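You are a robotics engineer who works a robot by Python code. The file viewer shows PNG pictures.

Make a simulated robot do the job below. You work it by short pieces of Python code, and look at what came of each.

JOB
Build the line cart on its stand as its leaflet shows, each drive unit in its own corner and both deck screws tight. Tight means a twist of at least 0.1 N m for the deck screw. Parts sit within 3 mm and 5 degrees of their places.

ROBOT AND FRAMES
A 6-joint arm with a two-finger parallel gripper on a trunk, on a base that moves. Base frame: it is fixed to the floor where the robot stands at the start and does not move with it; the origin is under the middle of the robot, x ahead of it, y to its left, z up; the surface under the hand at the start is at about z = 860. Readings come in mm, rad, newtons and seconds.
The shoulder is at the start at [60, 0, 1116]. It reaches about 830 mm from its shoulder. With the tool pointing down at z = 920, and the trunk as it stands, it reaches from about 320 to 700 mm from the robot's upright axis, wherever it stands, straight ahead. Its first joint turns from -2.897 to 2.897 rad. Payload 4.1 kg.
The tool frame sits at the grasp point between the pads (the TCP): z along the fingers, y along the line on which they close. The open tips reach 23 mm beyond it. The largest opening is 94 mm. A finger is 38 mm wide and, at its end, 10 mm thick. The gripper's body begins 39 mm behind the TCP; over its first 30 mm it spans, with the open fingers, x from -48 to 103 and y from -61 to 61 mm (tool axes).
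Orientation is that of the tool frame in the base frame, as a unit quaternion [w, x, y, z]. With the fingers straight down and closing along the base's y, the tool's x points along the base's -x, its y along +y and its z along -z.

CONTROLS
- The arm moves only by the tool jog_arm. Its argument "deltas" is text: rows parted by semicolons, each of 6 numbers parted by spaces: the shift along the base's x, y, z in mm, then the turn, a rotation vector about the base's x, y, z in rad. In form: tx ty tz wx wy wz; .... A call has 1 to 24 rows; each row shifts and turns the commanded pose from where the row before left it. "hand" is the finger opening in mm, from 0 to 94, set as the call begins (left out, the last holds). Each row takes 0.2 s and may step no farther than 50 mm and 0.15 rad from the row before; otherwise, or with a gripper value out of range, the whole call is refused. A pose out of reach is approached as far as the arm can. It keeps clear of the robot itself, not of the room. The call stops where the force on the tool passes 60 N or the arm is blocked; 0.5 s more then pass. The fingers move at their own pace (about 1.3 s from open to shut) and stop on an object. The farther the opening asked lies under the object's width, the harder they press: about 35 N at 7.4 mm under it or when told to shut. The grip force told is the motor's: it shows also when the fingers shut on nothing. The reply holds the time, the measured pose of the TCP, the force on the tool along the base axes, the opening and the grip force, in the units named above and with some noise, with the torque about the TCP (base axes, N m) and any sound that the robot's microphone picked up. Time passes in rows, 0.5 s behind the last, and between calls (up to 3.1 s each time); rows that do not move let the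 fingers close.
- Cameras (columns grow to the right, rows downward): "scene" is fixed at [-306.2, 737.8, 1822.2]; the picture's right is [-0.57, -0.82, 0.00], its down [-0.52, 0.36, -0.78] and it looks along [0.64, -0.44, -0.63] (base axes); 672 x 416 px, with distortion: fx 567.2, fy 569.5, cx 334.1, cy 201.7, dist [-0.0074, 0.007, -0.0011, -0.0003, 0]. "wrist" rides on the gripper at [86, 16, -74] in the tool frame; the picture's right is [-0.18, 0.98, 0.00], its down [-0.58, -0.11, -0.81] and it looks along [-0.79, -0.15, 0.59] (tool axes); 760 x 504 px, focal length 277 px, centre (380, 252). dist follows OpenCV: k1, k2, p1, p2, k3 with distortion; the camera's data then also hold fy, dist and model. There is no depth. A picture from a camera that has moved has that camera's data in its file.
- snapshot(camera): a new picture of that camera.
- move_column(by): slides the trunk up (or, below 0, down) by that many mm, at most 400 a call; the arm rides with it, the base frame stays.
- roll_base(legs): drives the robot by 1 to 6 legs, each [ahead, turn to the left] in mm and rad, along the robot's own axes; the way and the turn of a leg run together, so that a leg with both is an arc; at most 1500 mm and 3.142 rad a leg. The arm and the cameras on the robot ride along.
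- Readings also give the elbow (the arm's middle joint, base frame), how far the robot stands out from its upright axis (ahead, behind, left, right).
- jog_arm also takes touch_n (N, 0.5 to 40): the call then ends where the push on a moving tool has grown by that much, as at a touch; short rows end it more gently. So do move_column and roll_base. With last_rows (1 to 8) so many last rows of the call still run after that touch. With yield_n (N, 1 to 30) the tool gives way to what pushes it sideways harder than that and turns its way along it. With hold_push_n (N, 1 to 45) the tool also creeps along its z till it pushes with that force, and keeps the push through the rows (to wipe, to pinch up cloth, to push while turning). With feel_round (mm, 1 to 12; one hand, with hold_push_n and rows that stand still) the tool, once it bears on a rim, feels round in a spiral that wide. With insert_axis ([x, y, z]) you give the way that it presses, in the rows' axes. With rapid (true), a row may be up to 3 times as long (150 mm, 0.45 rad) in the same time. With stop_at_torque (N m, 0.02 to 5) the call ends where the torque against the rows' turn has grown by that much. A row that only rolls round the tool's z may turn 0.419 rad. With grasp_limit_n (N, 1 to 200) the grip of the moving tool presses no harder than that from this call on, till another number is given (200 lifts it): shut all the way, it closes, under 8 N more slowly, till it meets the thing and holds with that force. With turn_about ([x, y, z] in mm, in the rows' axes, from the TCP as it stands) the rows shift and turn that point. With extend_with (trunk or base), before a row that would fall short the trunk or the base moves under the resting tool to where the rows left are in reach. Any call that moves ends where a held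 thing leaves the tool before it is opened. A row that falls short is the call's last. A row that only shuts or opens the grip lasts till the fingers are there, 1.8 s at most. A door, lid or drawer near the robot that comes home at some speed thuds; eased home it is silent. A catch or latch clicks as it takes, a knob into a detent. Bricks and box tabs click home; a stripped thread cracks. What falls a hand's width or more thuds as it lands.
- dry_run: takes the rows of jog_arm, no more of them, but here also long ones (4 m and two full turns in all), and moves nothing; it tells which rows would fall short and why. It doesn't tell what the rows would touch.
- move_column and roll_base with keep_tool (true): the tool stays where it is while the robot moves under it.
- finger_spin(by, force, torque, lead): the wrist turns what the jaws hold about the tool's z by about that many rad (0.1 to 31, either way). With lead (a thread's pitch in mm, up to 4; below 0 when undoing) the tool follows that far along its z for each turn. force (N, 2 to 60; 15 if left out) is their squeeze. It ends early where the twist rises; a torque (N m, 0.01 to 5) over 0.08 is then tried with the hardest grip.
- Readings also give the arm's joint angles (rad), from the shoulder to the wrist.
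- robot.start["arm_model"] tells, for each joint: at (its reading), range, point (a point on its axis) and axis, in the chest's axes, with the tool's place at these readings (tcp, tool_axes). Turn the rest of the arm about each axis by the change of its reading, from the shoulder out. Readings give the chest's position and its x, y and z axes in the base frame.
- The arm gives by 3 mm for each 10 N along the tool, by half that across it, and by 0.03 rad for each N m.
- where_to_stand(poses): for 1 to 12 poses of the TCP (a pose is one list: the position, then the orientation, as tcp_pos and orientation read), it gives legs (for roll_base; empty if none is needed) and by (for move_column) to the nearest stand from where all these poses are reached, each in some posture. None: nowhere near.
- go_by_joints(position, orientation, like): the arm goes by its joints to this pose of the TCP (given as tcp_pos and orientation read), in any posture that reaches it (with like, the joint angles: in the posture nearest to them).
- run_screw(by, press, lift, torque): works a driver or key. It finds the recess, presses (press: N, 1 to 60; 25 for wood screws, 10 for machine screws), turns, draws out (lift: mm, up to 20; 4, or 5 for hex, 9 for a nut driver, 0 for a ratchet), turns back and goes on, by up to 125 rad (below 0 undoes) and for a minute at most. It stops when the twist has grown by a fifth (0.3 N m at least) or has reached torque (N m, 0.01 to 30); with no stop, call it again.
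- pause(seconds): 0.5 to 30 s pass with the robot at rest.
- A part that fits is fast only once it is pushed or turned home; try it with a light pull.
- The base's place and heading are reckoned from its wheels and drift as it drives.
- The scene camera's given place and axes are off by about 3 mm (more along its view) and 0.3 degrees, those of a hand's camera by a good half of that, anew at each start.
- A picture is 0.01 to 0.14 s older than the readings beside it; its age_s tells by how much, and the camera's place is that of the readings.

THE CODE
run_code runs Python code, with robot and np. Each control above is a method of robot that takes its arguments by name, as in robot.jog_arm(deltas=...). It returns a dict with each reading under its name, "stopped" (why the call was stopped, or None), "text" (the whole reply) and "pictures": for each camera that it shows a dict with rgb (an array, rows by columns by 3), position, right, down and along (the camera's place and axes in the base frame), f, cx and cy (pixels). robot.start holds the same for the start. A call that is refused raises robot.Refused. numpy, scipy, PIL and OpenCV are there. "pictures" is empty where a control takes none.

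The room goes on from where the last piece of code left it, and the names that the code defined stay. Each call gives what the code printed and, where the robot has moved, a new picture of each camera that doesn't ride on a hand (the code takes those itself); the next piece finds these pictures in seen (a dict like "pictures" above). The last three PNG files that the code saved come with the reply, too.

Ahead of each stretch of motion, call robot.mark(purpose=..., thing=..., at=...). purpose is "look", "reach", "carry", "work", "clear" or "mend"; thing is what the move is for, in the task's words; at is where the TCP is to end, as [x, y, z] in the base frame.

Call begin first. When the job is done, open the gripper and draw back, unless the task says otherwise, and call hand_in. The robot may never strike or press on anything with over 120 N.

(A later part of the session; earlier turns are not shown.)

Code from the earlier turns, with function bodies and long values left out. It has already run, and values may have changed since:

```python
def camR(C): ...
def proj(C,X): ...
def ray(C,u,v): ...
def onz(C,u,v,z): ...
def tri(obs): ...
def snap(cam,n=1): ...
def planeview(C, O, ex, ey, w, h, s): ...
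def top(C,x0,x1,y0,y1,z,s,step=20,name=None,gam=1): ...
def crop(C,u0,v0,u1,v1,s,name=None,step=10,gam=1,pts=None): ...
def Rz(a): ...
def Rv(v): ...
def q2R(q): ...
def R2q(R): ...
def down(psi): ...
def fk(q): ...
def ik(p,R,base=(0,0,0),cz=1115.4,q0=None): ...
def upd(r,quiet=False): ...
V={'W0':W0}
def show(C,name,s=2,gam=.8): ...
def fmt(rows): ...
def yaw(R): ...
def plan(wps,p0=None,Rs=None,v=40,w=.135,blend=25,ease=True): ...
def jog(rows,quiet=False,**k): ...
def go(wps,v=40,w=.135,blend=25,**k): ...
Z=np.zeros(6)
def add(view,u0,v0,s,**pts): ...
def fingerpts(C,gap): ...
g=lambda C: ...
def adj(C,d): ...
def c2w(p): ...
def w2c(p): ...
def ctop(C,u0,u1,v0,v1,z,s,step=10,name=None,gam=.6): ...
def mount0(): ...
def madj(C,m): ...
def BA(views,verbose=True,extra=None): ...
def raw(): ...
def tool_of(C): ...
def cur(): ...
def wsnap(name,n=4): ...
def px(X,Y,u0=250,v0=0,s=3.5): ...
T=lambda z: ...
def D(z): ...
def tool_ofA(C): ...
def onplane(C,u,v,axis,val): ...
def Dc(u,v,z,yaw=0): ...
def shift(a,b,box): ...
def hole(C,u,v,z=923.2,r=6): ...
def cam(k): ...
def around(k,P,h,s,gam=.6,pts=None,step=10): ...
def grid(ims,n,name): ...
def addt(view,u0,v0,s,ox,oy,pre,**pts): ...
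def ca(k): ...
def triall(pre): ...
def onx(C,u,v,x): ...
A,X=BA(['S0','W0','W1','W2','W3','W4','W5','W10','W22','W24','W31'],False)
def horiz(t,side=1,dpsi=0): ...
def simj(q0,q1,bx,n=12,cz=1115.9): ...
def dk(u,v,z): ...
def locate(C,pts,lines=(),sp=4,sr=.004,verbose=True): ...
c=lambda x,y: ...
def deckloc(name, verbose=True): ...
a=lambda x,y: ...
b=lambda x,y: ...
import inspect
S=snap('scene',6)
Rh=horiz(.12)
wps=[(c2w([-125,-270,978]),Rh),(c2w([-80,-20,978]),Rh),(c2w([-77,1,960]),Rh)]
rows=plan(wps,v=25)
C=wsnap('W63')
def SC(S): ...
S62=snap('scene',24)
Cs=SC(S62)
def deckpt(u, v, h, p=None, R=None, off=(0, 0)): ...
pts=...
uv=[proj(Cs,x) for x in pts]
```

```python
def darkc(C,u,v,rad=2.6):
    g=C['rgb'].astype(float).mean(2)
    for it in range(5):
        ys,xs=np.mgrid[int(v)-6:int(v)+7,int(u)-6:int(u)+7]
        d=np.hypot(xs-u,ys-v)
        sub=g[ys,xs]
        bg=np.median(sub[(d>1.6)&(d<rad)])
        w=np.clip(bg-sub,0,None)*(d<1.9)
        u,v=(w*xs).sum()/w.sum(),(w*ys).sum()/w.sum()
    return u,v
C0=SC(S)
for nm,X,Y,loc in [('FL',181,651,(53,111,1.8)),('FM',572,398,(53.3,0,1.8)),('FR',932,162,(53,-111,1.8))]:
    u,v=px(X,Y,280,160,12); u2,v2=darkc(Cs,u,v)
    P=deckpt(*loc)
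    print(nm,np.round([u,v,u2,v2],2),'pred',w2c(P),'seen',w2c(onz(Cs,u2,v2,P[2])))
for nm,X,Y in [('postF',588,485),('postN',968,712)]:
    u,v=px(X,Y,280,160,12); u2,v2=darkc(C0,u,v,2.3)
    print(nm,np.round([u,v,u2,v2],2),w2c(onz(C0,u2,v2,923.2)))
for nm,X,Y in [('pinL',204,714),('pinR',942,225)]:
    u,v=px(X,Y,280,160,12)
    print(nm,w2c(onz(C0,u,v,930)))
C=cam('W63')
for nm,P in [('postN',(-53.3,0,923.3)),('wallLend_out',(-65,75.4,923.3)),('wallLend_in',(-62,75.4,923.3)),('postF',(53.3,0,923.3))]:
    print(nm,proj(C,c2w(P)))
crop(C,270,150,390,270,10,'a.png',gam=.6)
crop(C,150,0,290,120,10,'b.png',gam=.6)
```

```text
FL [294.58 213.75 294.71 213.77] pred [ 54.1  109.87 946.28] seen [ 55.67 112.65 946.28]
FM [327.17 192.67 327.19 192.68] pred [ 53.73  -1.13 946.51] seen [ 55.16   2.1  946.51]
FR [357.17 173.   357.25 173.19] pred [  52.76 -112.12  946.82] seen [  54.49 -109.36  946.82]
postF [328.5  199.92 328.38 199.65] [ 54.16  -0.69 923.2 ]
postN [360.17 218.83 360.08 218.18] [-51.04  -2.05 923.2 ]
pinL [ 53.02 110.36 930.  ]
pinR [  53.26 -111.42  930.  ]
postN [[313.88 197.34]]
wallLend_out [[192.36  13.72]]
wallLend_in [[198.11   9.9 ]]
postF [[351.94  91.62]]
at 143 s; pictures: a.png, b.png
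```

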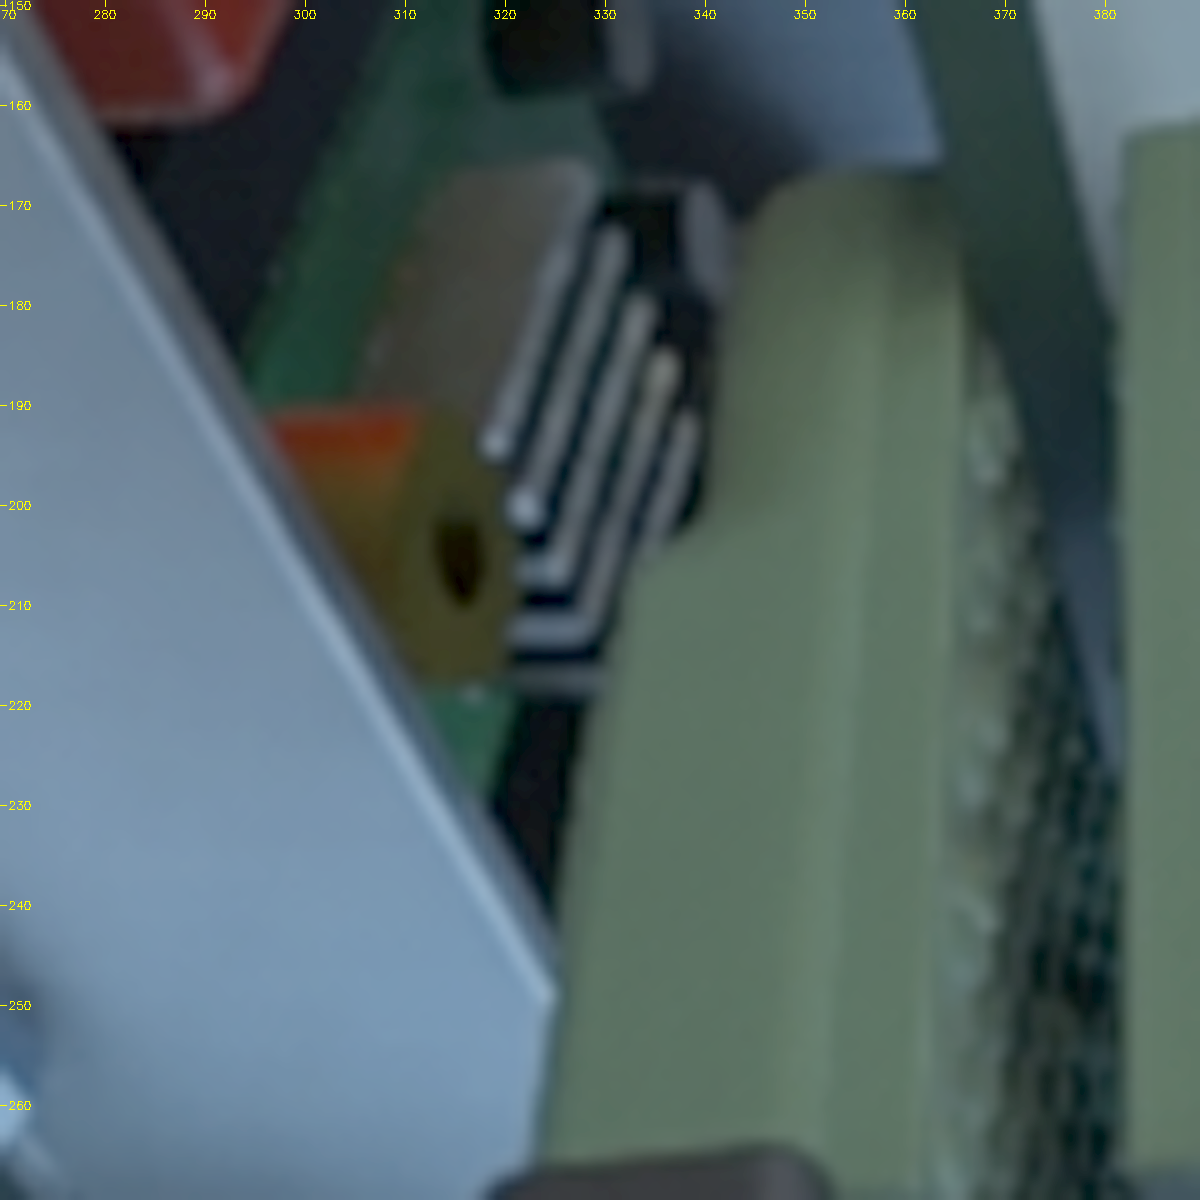

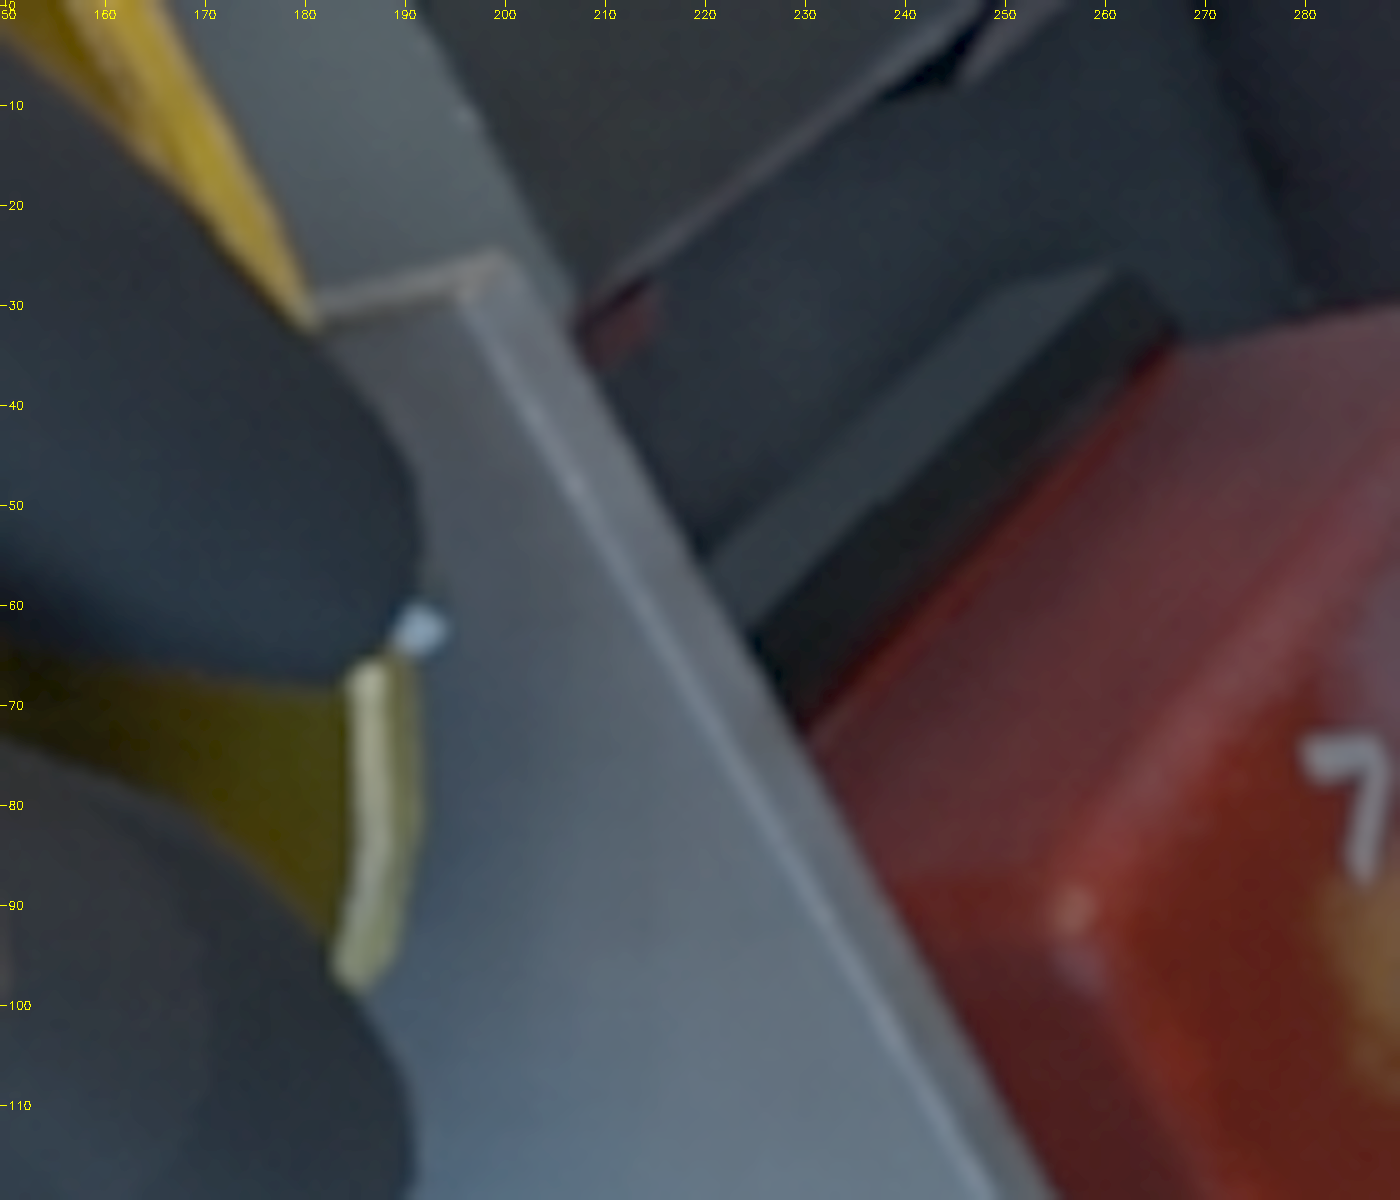

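```python
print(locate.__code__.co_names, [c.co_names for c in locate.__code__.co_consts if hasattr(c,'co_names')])
crop(C,300,0,400,180,7,'a.png',gam=.6)
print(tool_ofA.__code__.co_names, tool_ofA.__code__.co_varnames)
```

```text
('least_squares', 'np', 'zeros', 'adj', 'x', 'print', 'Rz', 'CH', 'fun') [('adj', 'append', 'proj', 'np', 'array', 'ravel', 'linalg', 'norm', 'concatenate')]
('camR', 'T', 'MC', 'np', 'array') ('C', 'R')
at 143 s; pictures: a.png
```

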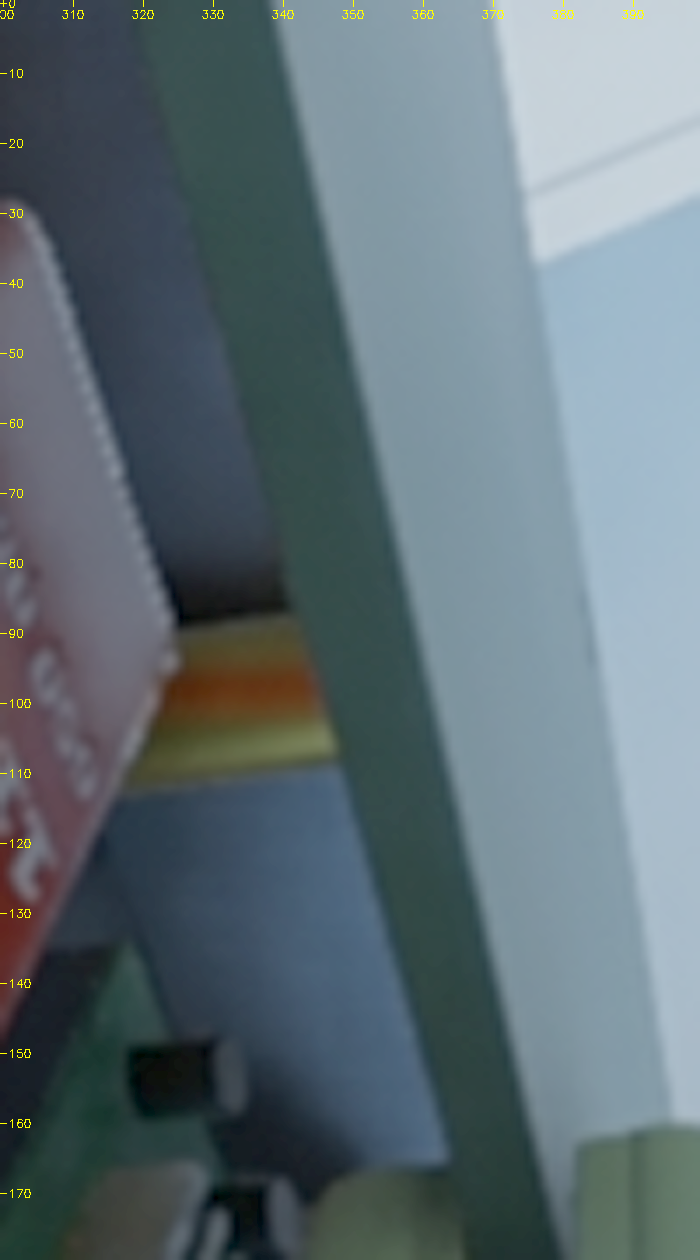

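```python
W=lambda *a: c2w(np.array(a,float))
K=locate(C,[(W(-53.3,0,923.3),(315.4,205.3)),(W(-62,75.4,923.3),(200.2,24.0)),(W(-65,75.4,923.3),(194.8,28.3))],
  lines=[(W(53.3,0,900),W(53.3,0,923),(330,100.0)),(W(53.3,0,900),W(53.3,0,923),(340,98.4)),
         (W(-65,75,923.3),W(-65,-75,923.3),(324,249)),(W(-65,75,923.3),W(-65,-75,923.3),(248.8,119)),(W(-62,75,923.3),W(-62,-75,923.3),(255,119.5)),(W(-62,75,923.3),W(-62,-75,923.3),(295.8,191))])
t=tool_ofA(K); print(t); print(w2c(t[0]))
for loc in [(53,111,1.8),(53.3,0,1.8),(53,-111,1.8),(-53.3,0,0)]:
    print(loc,w2c(deckpt(*loc,p=t[0],R=t[1])))
```

```text
shift [ 3.33  2.21 -0.91] [ 0.19 -0.24 -0.62] res [ 0.11 -0.15  0.35 -0.04  0.03 -0.15  0.07 -0.16  0.41 -0.55 -0.17 -0.34]
(array([485.37,  82.46, 959.83]), array([[-0.18,  0.12,  0.98],
       [ 0.98,  0.02,  0.18],
       [-0.  ,  0.99, -0.12]]))
[-73.67   1.81 959.83]
(53, 111, 1.8) [ 57.31 111.9  945.37]
(53.3, 0, 1.8) [ 56.87   0.9  945.59]
(53, -111, 1.8) [  55.82 -110.09  945.87]
(-53.3, 0, 0) [-49.15   1.64 956.82]
at 143 s; pictures: none, as the robot has not moved
```

```python
r=jog([Dc(-1.8,-1.2,-4,.004),Dc(-1.5,-.9,-4,.003)])
S63=snap('scene',24); Cs=SC(S63)
C=wsnap('W64')
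crop(Cs,280,160,405,265,12,'a.png',gam=.7)
crop(C,170,0,400,270,5,'b.png',gam=.6)
```

```text
t 144.1 p [481.1, 77.1, 954.1] ypr [-1.375, 0.005, 1.452] F [-0.2, 0.2, -1.5] M [-0.02, 0.13, 0.02] gap 4.8 gf 34.2 stop None
    {"joints allow a turn about the tool's z of": [1.396, -4.538]}
W64 tool [480.53  77.61 951.98] ch [-79.35  -2.03 951.98] ypr [-1375.11     4.29  1450.61]
at 144 s; pictures: scene, a.png, b.png
```

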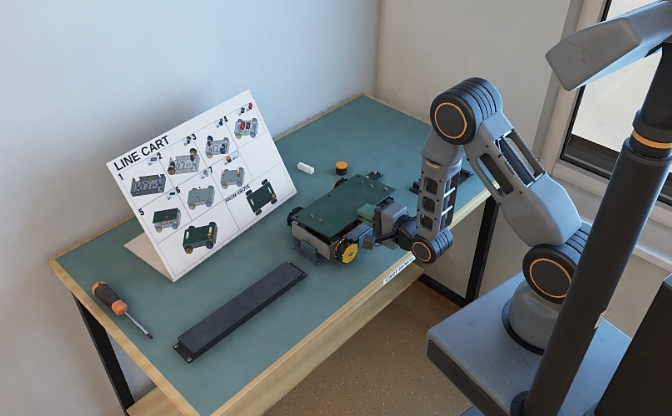

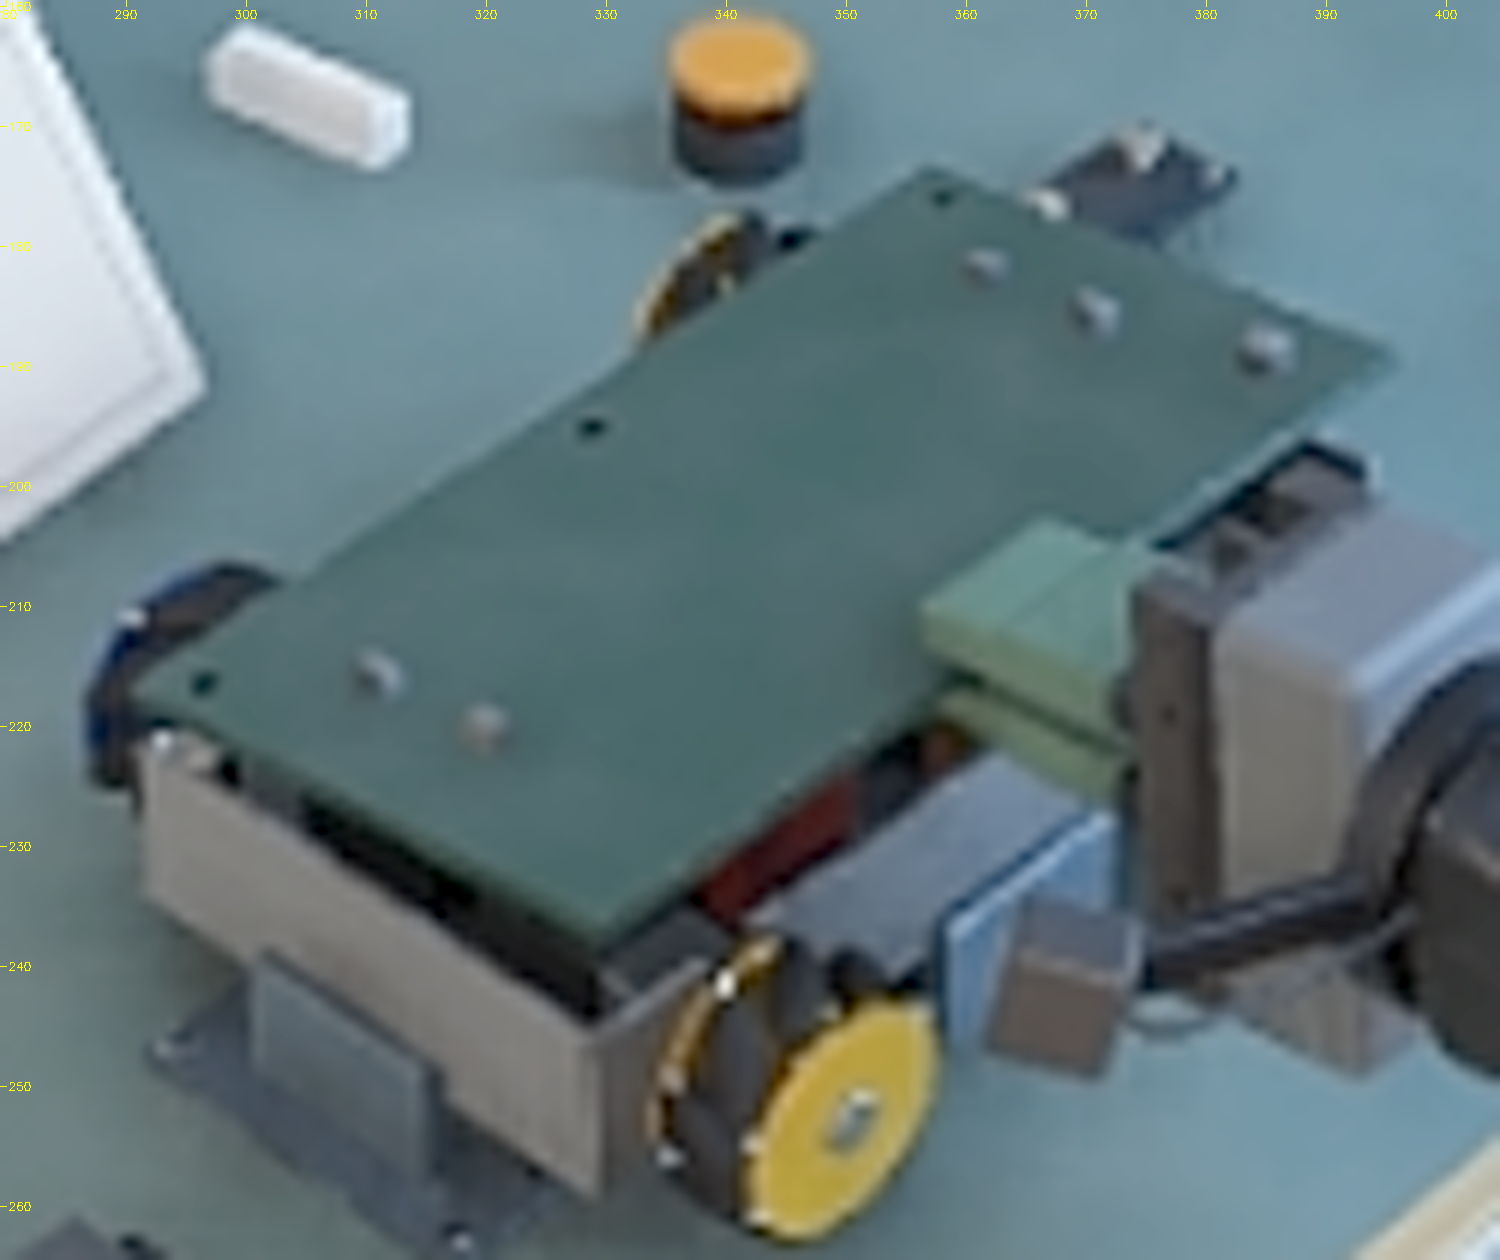

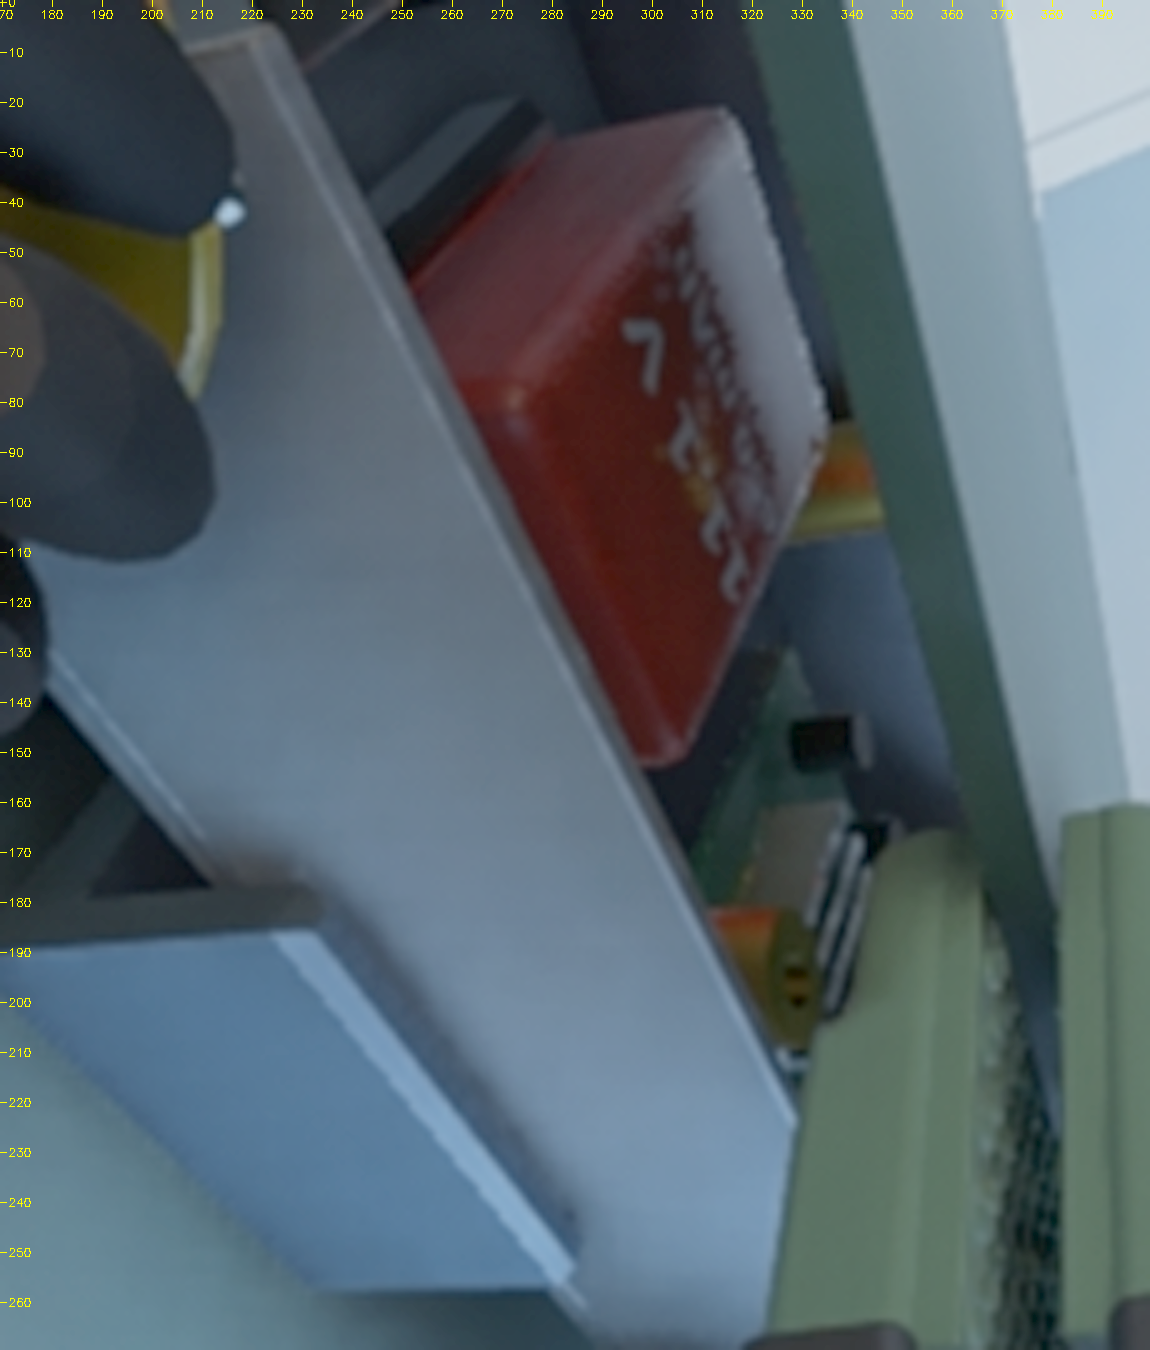

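```python
r=jog([D(-2.5)]*4,touch_n=2.5)
r=jog([Z]*2)
S64=snap('scene',24); Cs=SC(S64)
C=wsnap('W65')
crop(Cs,280,160,405,265,12,'a.png',gam=.7)
crop(C,170,0,400,270,5,'b.png',gam=.6)
```

```text
t 145.4 p [481.0, 78.8, 948.4] ypr [-1.373, 0.002, 1.455] F [0.9, -0.4, -0.7] M [-0.08, 0.04, -0.09] gap 4.8 gf 34.9 stop stopped in row 4: the force on the tool changed by as much as was asked; the commanded pose now lies on the row's line, as far along as the tool got
    {"joints allow a turn about the tool's z of": [1.396, -4.538], 'stopped in row 4': "the force on the tool changed by as much as was asked; the commanded pose now lies on the row's line, as far along as the tool got"}
STOPPED stopped in row 4: the force on the tool changed by as much as was asked; the commanded pose now lies on the row's line, as far along as the tool got
t 145.9 p [481.1, 78.9, 948.6] ypr [-1.376, 0.003, 1.454] F [-0.3, -1.2, -0.5] M [0.03, -0.05, -0.06] gap 4.8 gf 35.7 stop None
    {'mean force': [-0.38, -0.44, -0.89], "joints allow a turn about the tool's z of": [1.396, -4.538]}
W65 tool [479.96  78.28 947.9 ] ch [-79.77  -1.26 947.9 ] ypr [-1375.55     3.34  1456.46]
at 146 s; pictures: scene, a.png, b.png
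```

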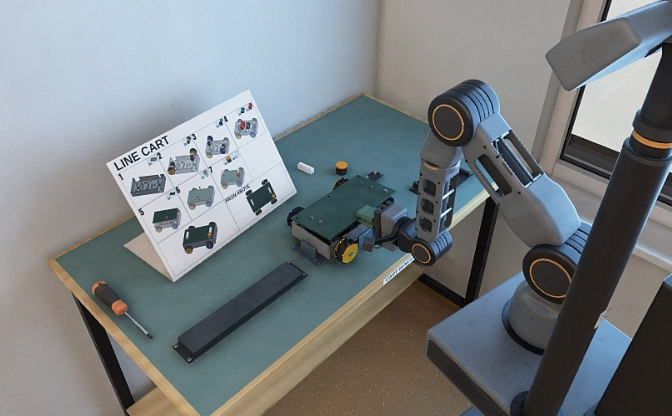

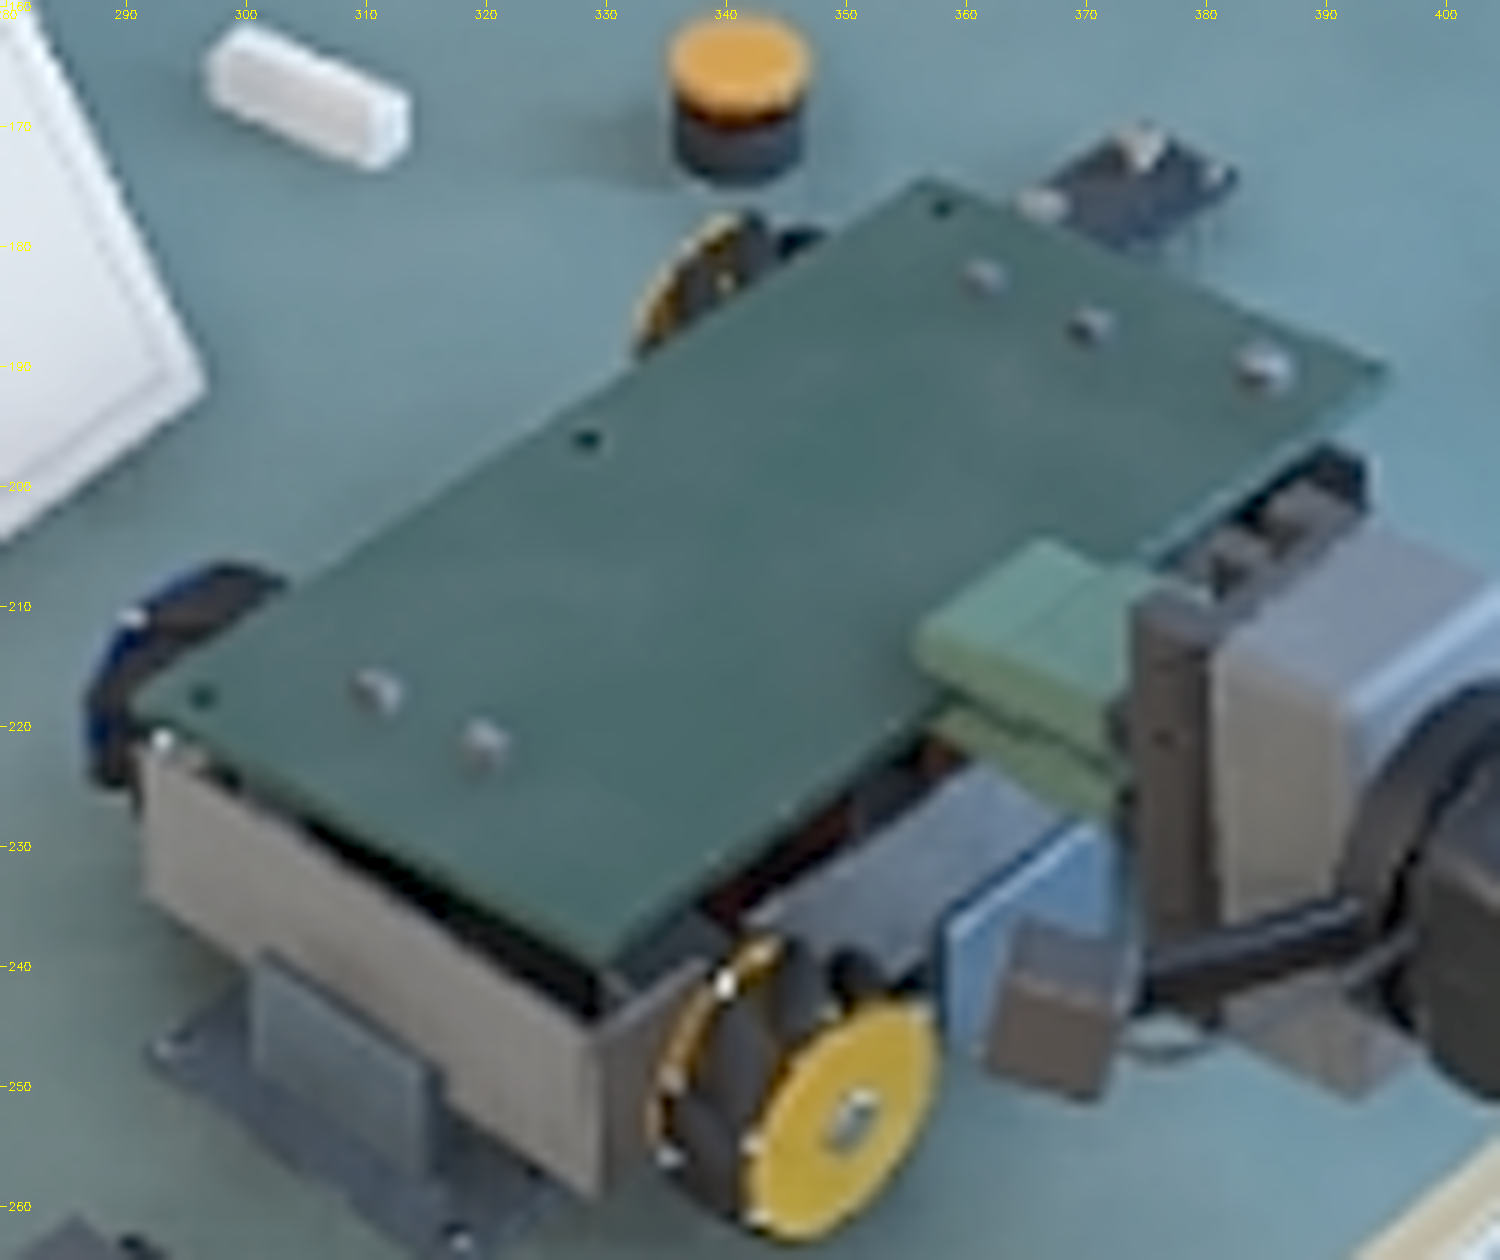

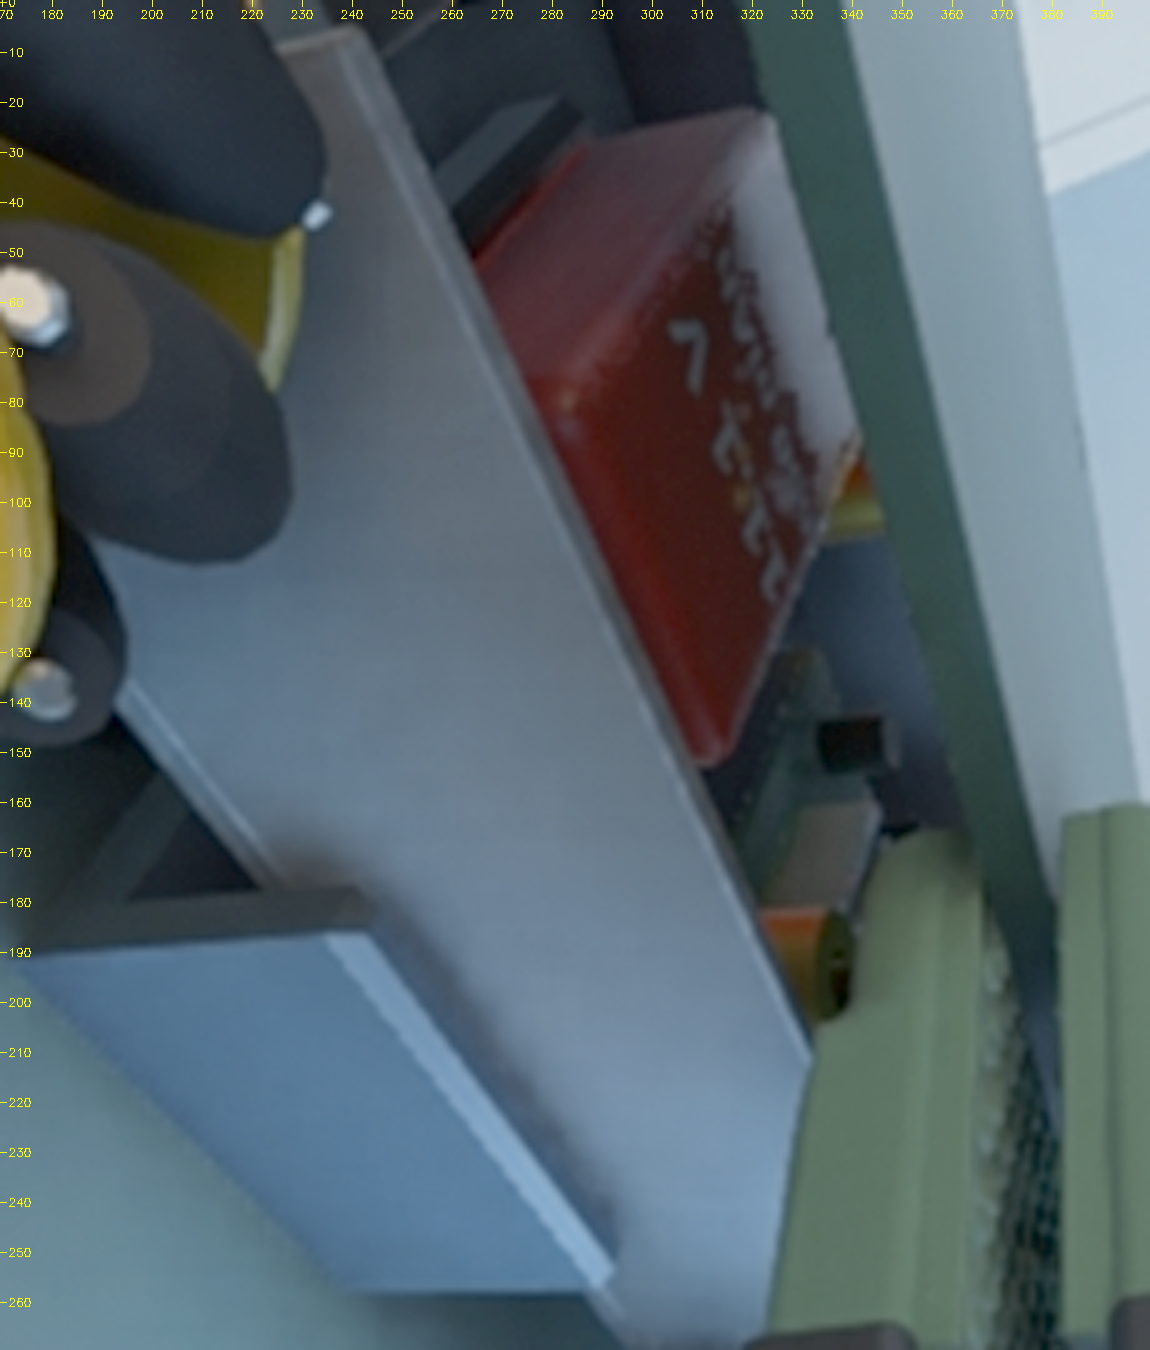

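```python
crop(C,215,0,275,50,14,'a.png',gam=.6)
crop(C,305,165,355,220,14,'b.png',gam=.5)
print([k for k in V])
ims=[]
for k in V:
    try:
        Ck=A[k] if k in A else cam(k)
        for nm,P in [('pinL',W(52.5,111,928)),('pinR',W(52.5,-111,928))]:
            uv=proj(Ck,P)[0]; d=np.linalg.norm(P-Ck['position'])
            if 10<uv[0]<750 and 5<uv[1]<280 and (P-Ck['position'])@Ck['along']>0 and d<190: print(k,nm,uv.round(),round(d),k in A)
    except Exception as e: pass
```

```text
['W0', 'W1', 'W2', 'W3', 'W4', 'W4b', 'S0', 'W5', 'W6', 'W7', 'W8', 'W9', 'W10', 'W11', 'W12', 'W13', 'W14', 'W15', 'W16', 'W17', 'W18', 'W19', 'W20', 'W21', 'W22', 'W23', 'W24', 'W25', 'W26', 'W27', 'W28', 'W29', 'W30', 'W31', 'W32', 'W33', 'W34', 'W35', 'W36', 'W37', 'W38', 'W39', 'W40', 'W41', 'W42', 'W43', 'W44', 'W45', 'W46', 'W47', 'W48', 'W49', 'W50', 'W51', 'W52', 'W53', 'W54', 'W55', 'W56', 'W57', 'W58', 'W59', 'W60', 'W61', 'W62', 'W63', 'W64', 'W65']
W22 pinR [347. 196.] 177 True
W23 pinR [341. 220.] 163 False
W35 pinL [437. 182.] 170 False
W36 pinL [440. 205.] 159 False
W37 pinL [451. 269.] 134 False
W38 pinR [278.  30.] 131 False
W49 pinL [529. 240.] 186 False
W50 pinL [548. 270.] 174 False
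at 146 s; pictures: a.png, b.png
```

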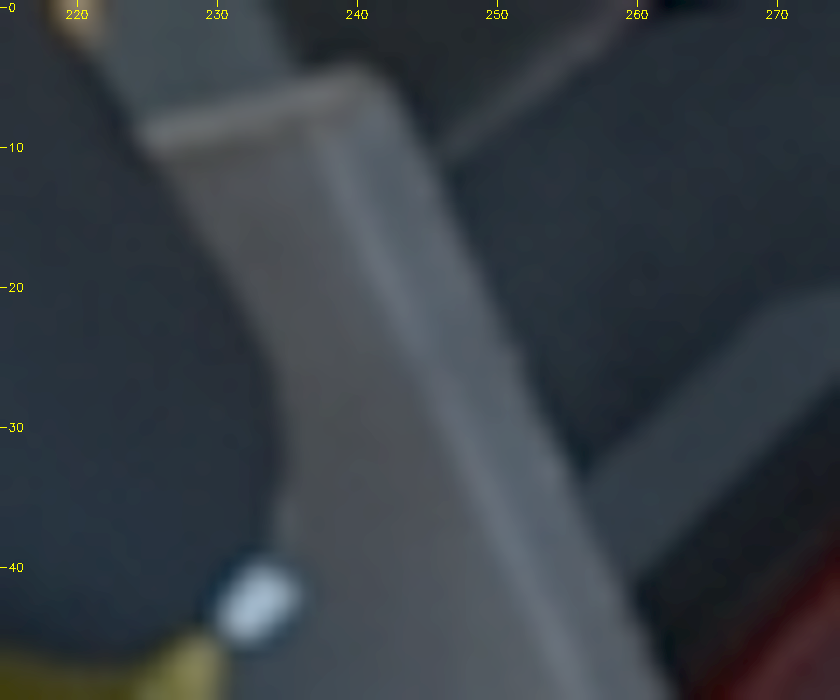

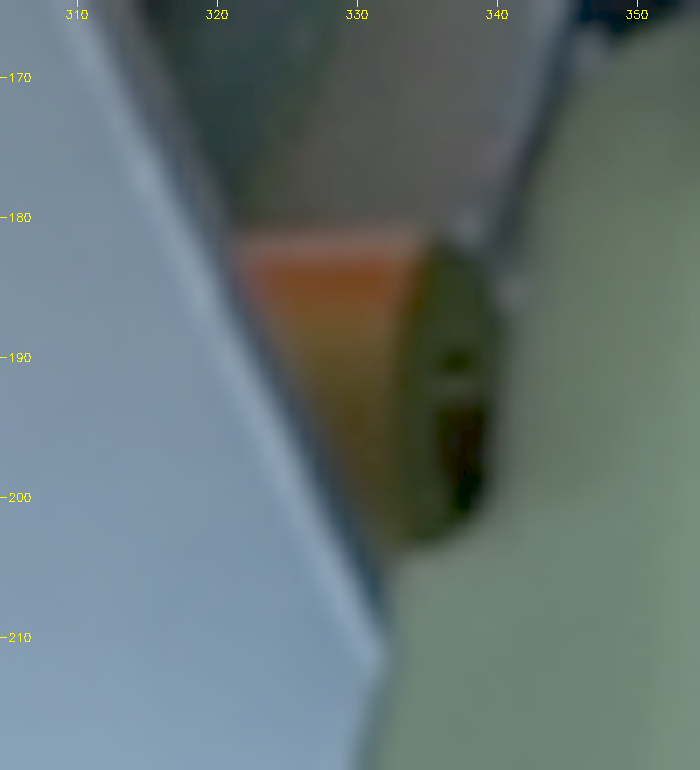

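```python
K=locate(C,[(W(-53.3,0,923.3),(337.4,195.6)),(W(-62,75.4,923.3),(241.3,3.6)),(W(-65,75.4,923.3),(236.4,8.0))],
  lines=[(W(-65,75,923.3),W(-65,-75,923.3),(331,211)),(W(-65,75,923.3),W(-65,-75,923.3),(254.8,49))])
t=tool_ofA(K); print(w2c(t[0]))
for loc in [(53,111,-2.5),(53.3,0,-2.5),(53,-111,-2.5),(-53.3,0,-2.5)]:
    print(loc,w2c(deckpt(*loc,p=t[0],R=t[1])))
for nm,X,Y,loc in [('FL',203,696,(53,111,1.8)),('FM',588,440,(53.3,0,1.8)),('FR',942,208,(53,-111,1.8))]:
    u,v=px(X,Y,280,160,12); u2,v2=darkc(Cs,u,v)
    print(nm,[w2c(onz(Cs,u2,v2,z)) for z in (933,934,935)])
ims=[]
for k,(u,v) in [('W22',(347,196)),('W23',(341,220)),('W35',(437,182)),('W36',(440,205)),('W37',(451,269)),('W38',(278,30))]:
    ims.append(crop(cam(k),u-25,v-25,u+25,v+25,9,gam=.7))
grid(ims,3,'a.png')
```

```text
shift [1.24 1.82 1.22] [-0.03  0.34 -0.25] res [-0.21  0.13 -0.25  0.57 -0.08 -0.29  0.15  0.71]
[-78.73   0.49 949.02]
(53, 111, -2.5) [ 50.79 111.94 931.9 ]
(53.3, 0, -2.5) [ 51.41   0.94 931.5 ]
(53, -111, -2.5) [  51.45 -110.06  931.17]
(-53.3, 0, -2.5) [-54.48   0.58 943.71]
FL [array([ 54.07, 109.26, 933.  ]), array([ 53.19, 110.02, 934.  ]), array([ 52.32, 110.79, 935.  ])]
FM [array([ 54.92,  -1.44, 933.  ]), array([ 54.04,  -0.55, 934.  ]), array([ 53.16,   0.34, 935.  ])]
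FR [array([  54.61, -113.44,  933.  ]), array([  53.73, -112.42,  934.  ]), array([  52.85, -111.4 ,  935.  ])]
at 146 s; pictures: a.png
```

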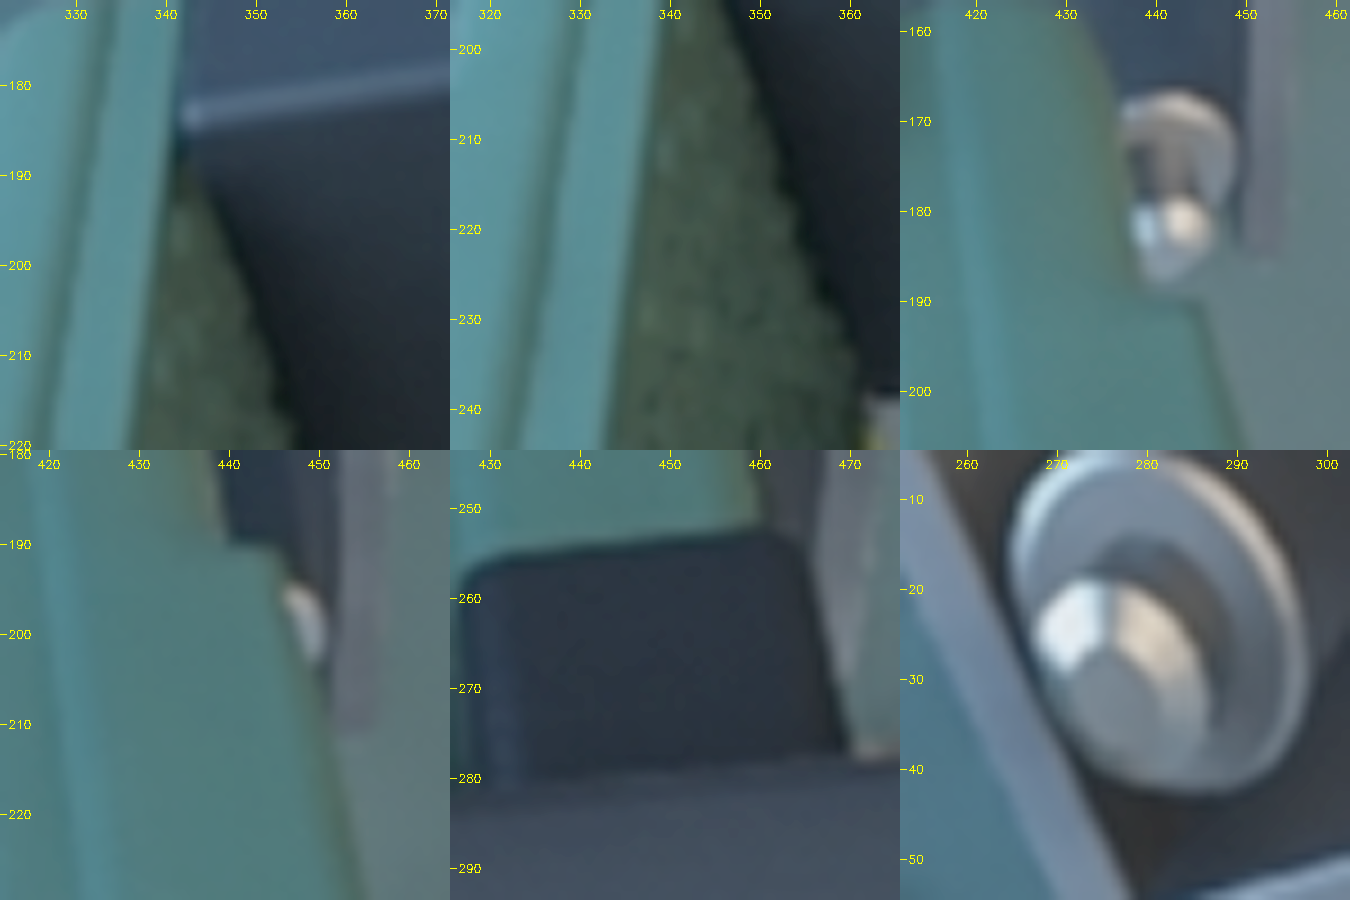

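```python
r=jog([Dc(.7,-.4,-.3),Dc(.6,-.3,-.7),D(-1),Z,Z,Z])
S65=snap('scene',24); Cs=SC(S65)
C=wsnap('W66')
crop(Cs,280,160,405,265,12,'a.png',gam=.7)
crop(C,170,0,400,270,5,'b.png',gam=.6)
```

```text
t 147.2 p [481.2, 76.9, 947.3] ypr [-1.376, 0.01, 1.458] F [0.0, -0.6, -0.6] M [0.23, -0.05, -0.01] gap 4.8 gf 34.6 stop None
    {'mean force': [0.49, 0.13, -0.2], "joints allow a turn about the tool's z of": [1.396, -4.538]}
W66 tool [481.18  77.12 947.45] ch [-78.8   -2.63 947.45] ypr [-1373.45     9.46  1456.27]
at 147 s; pictures: scene, a.png, b.png
```

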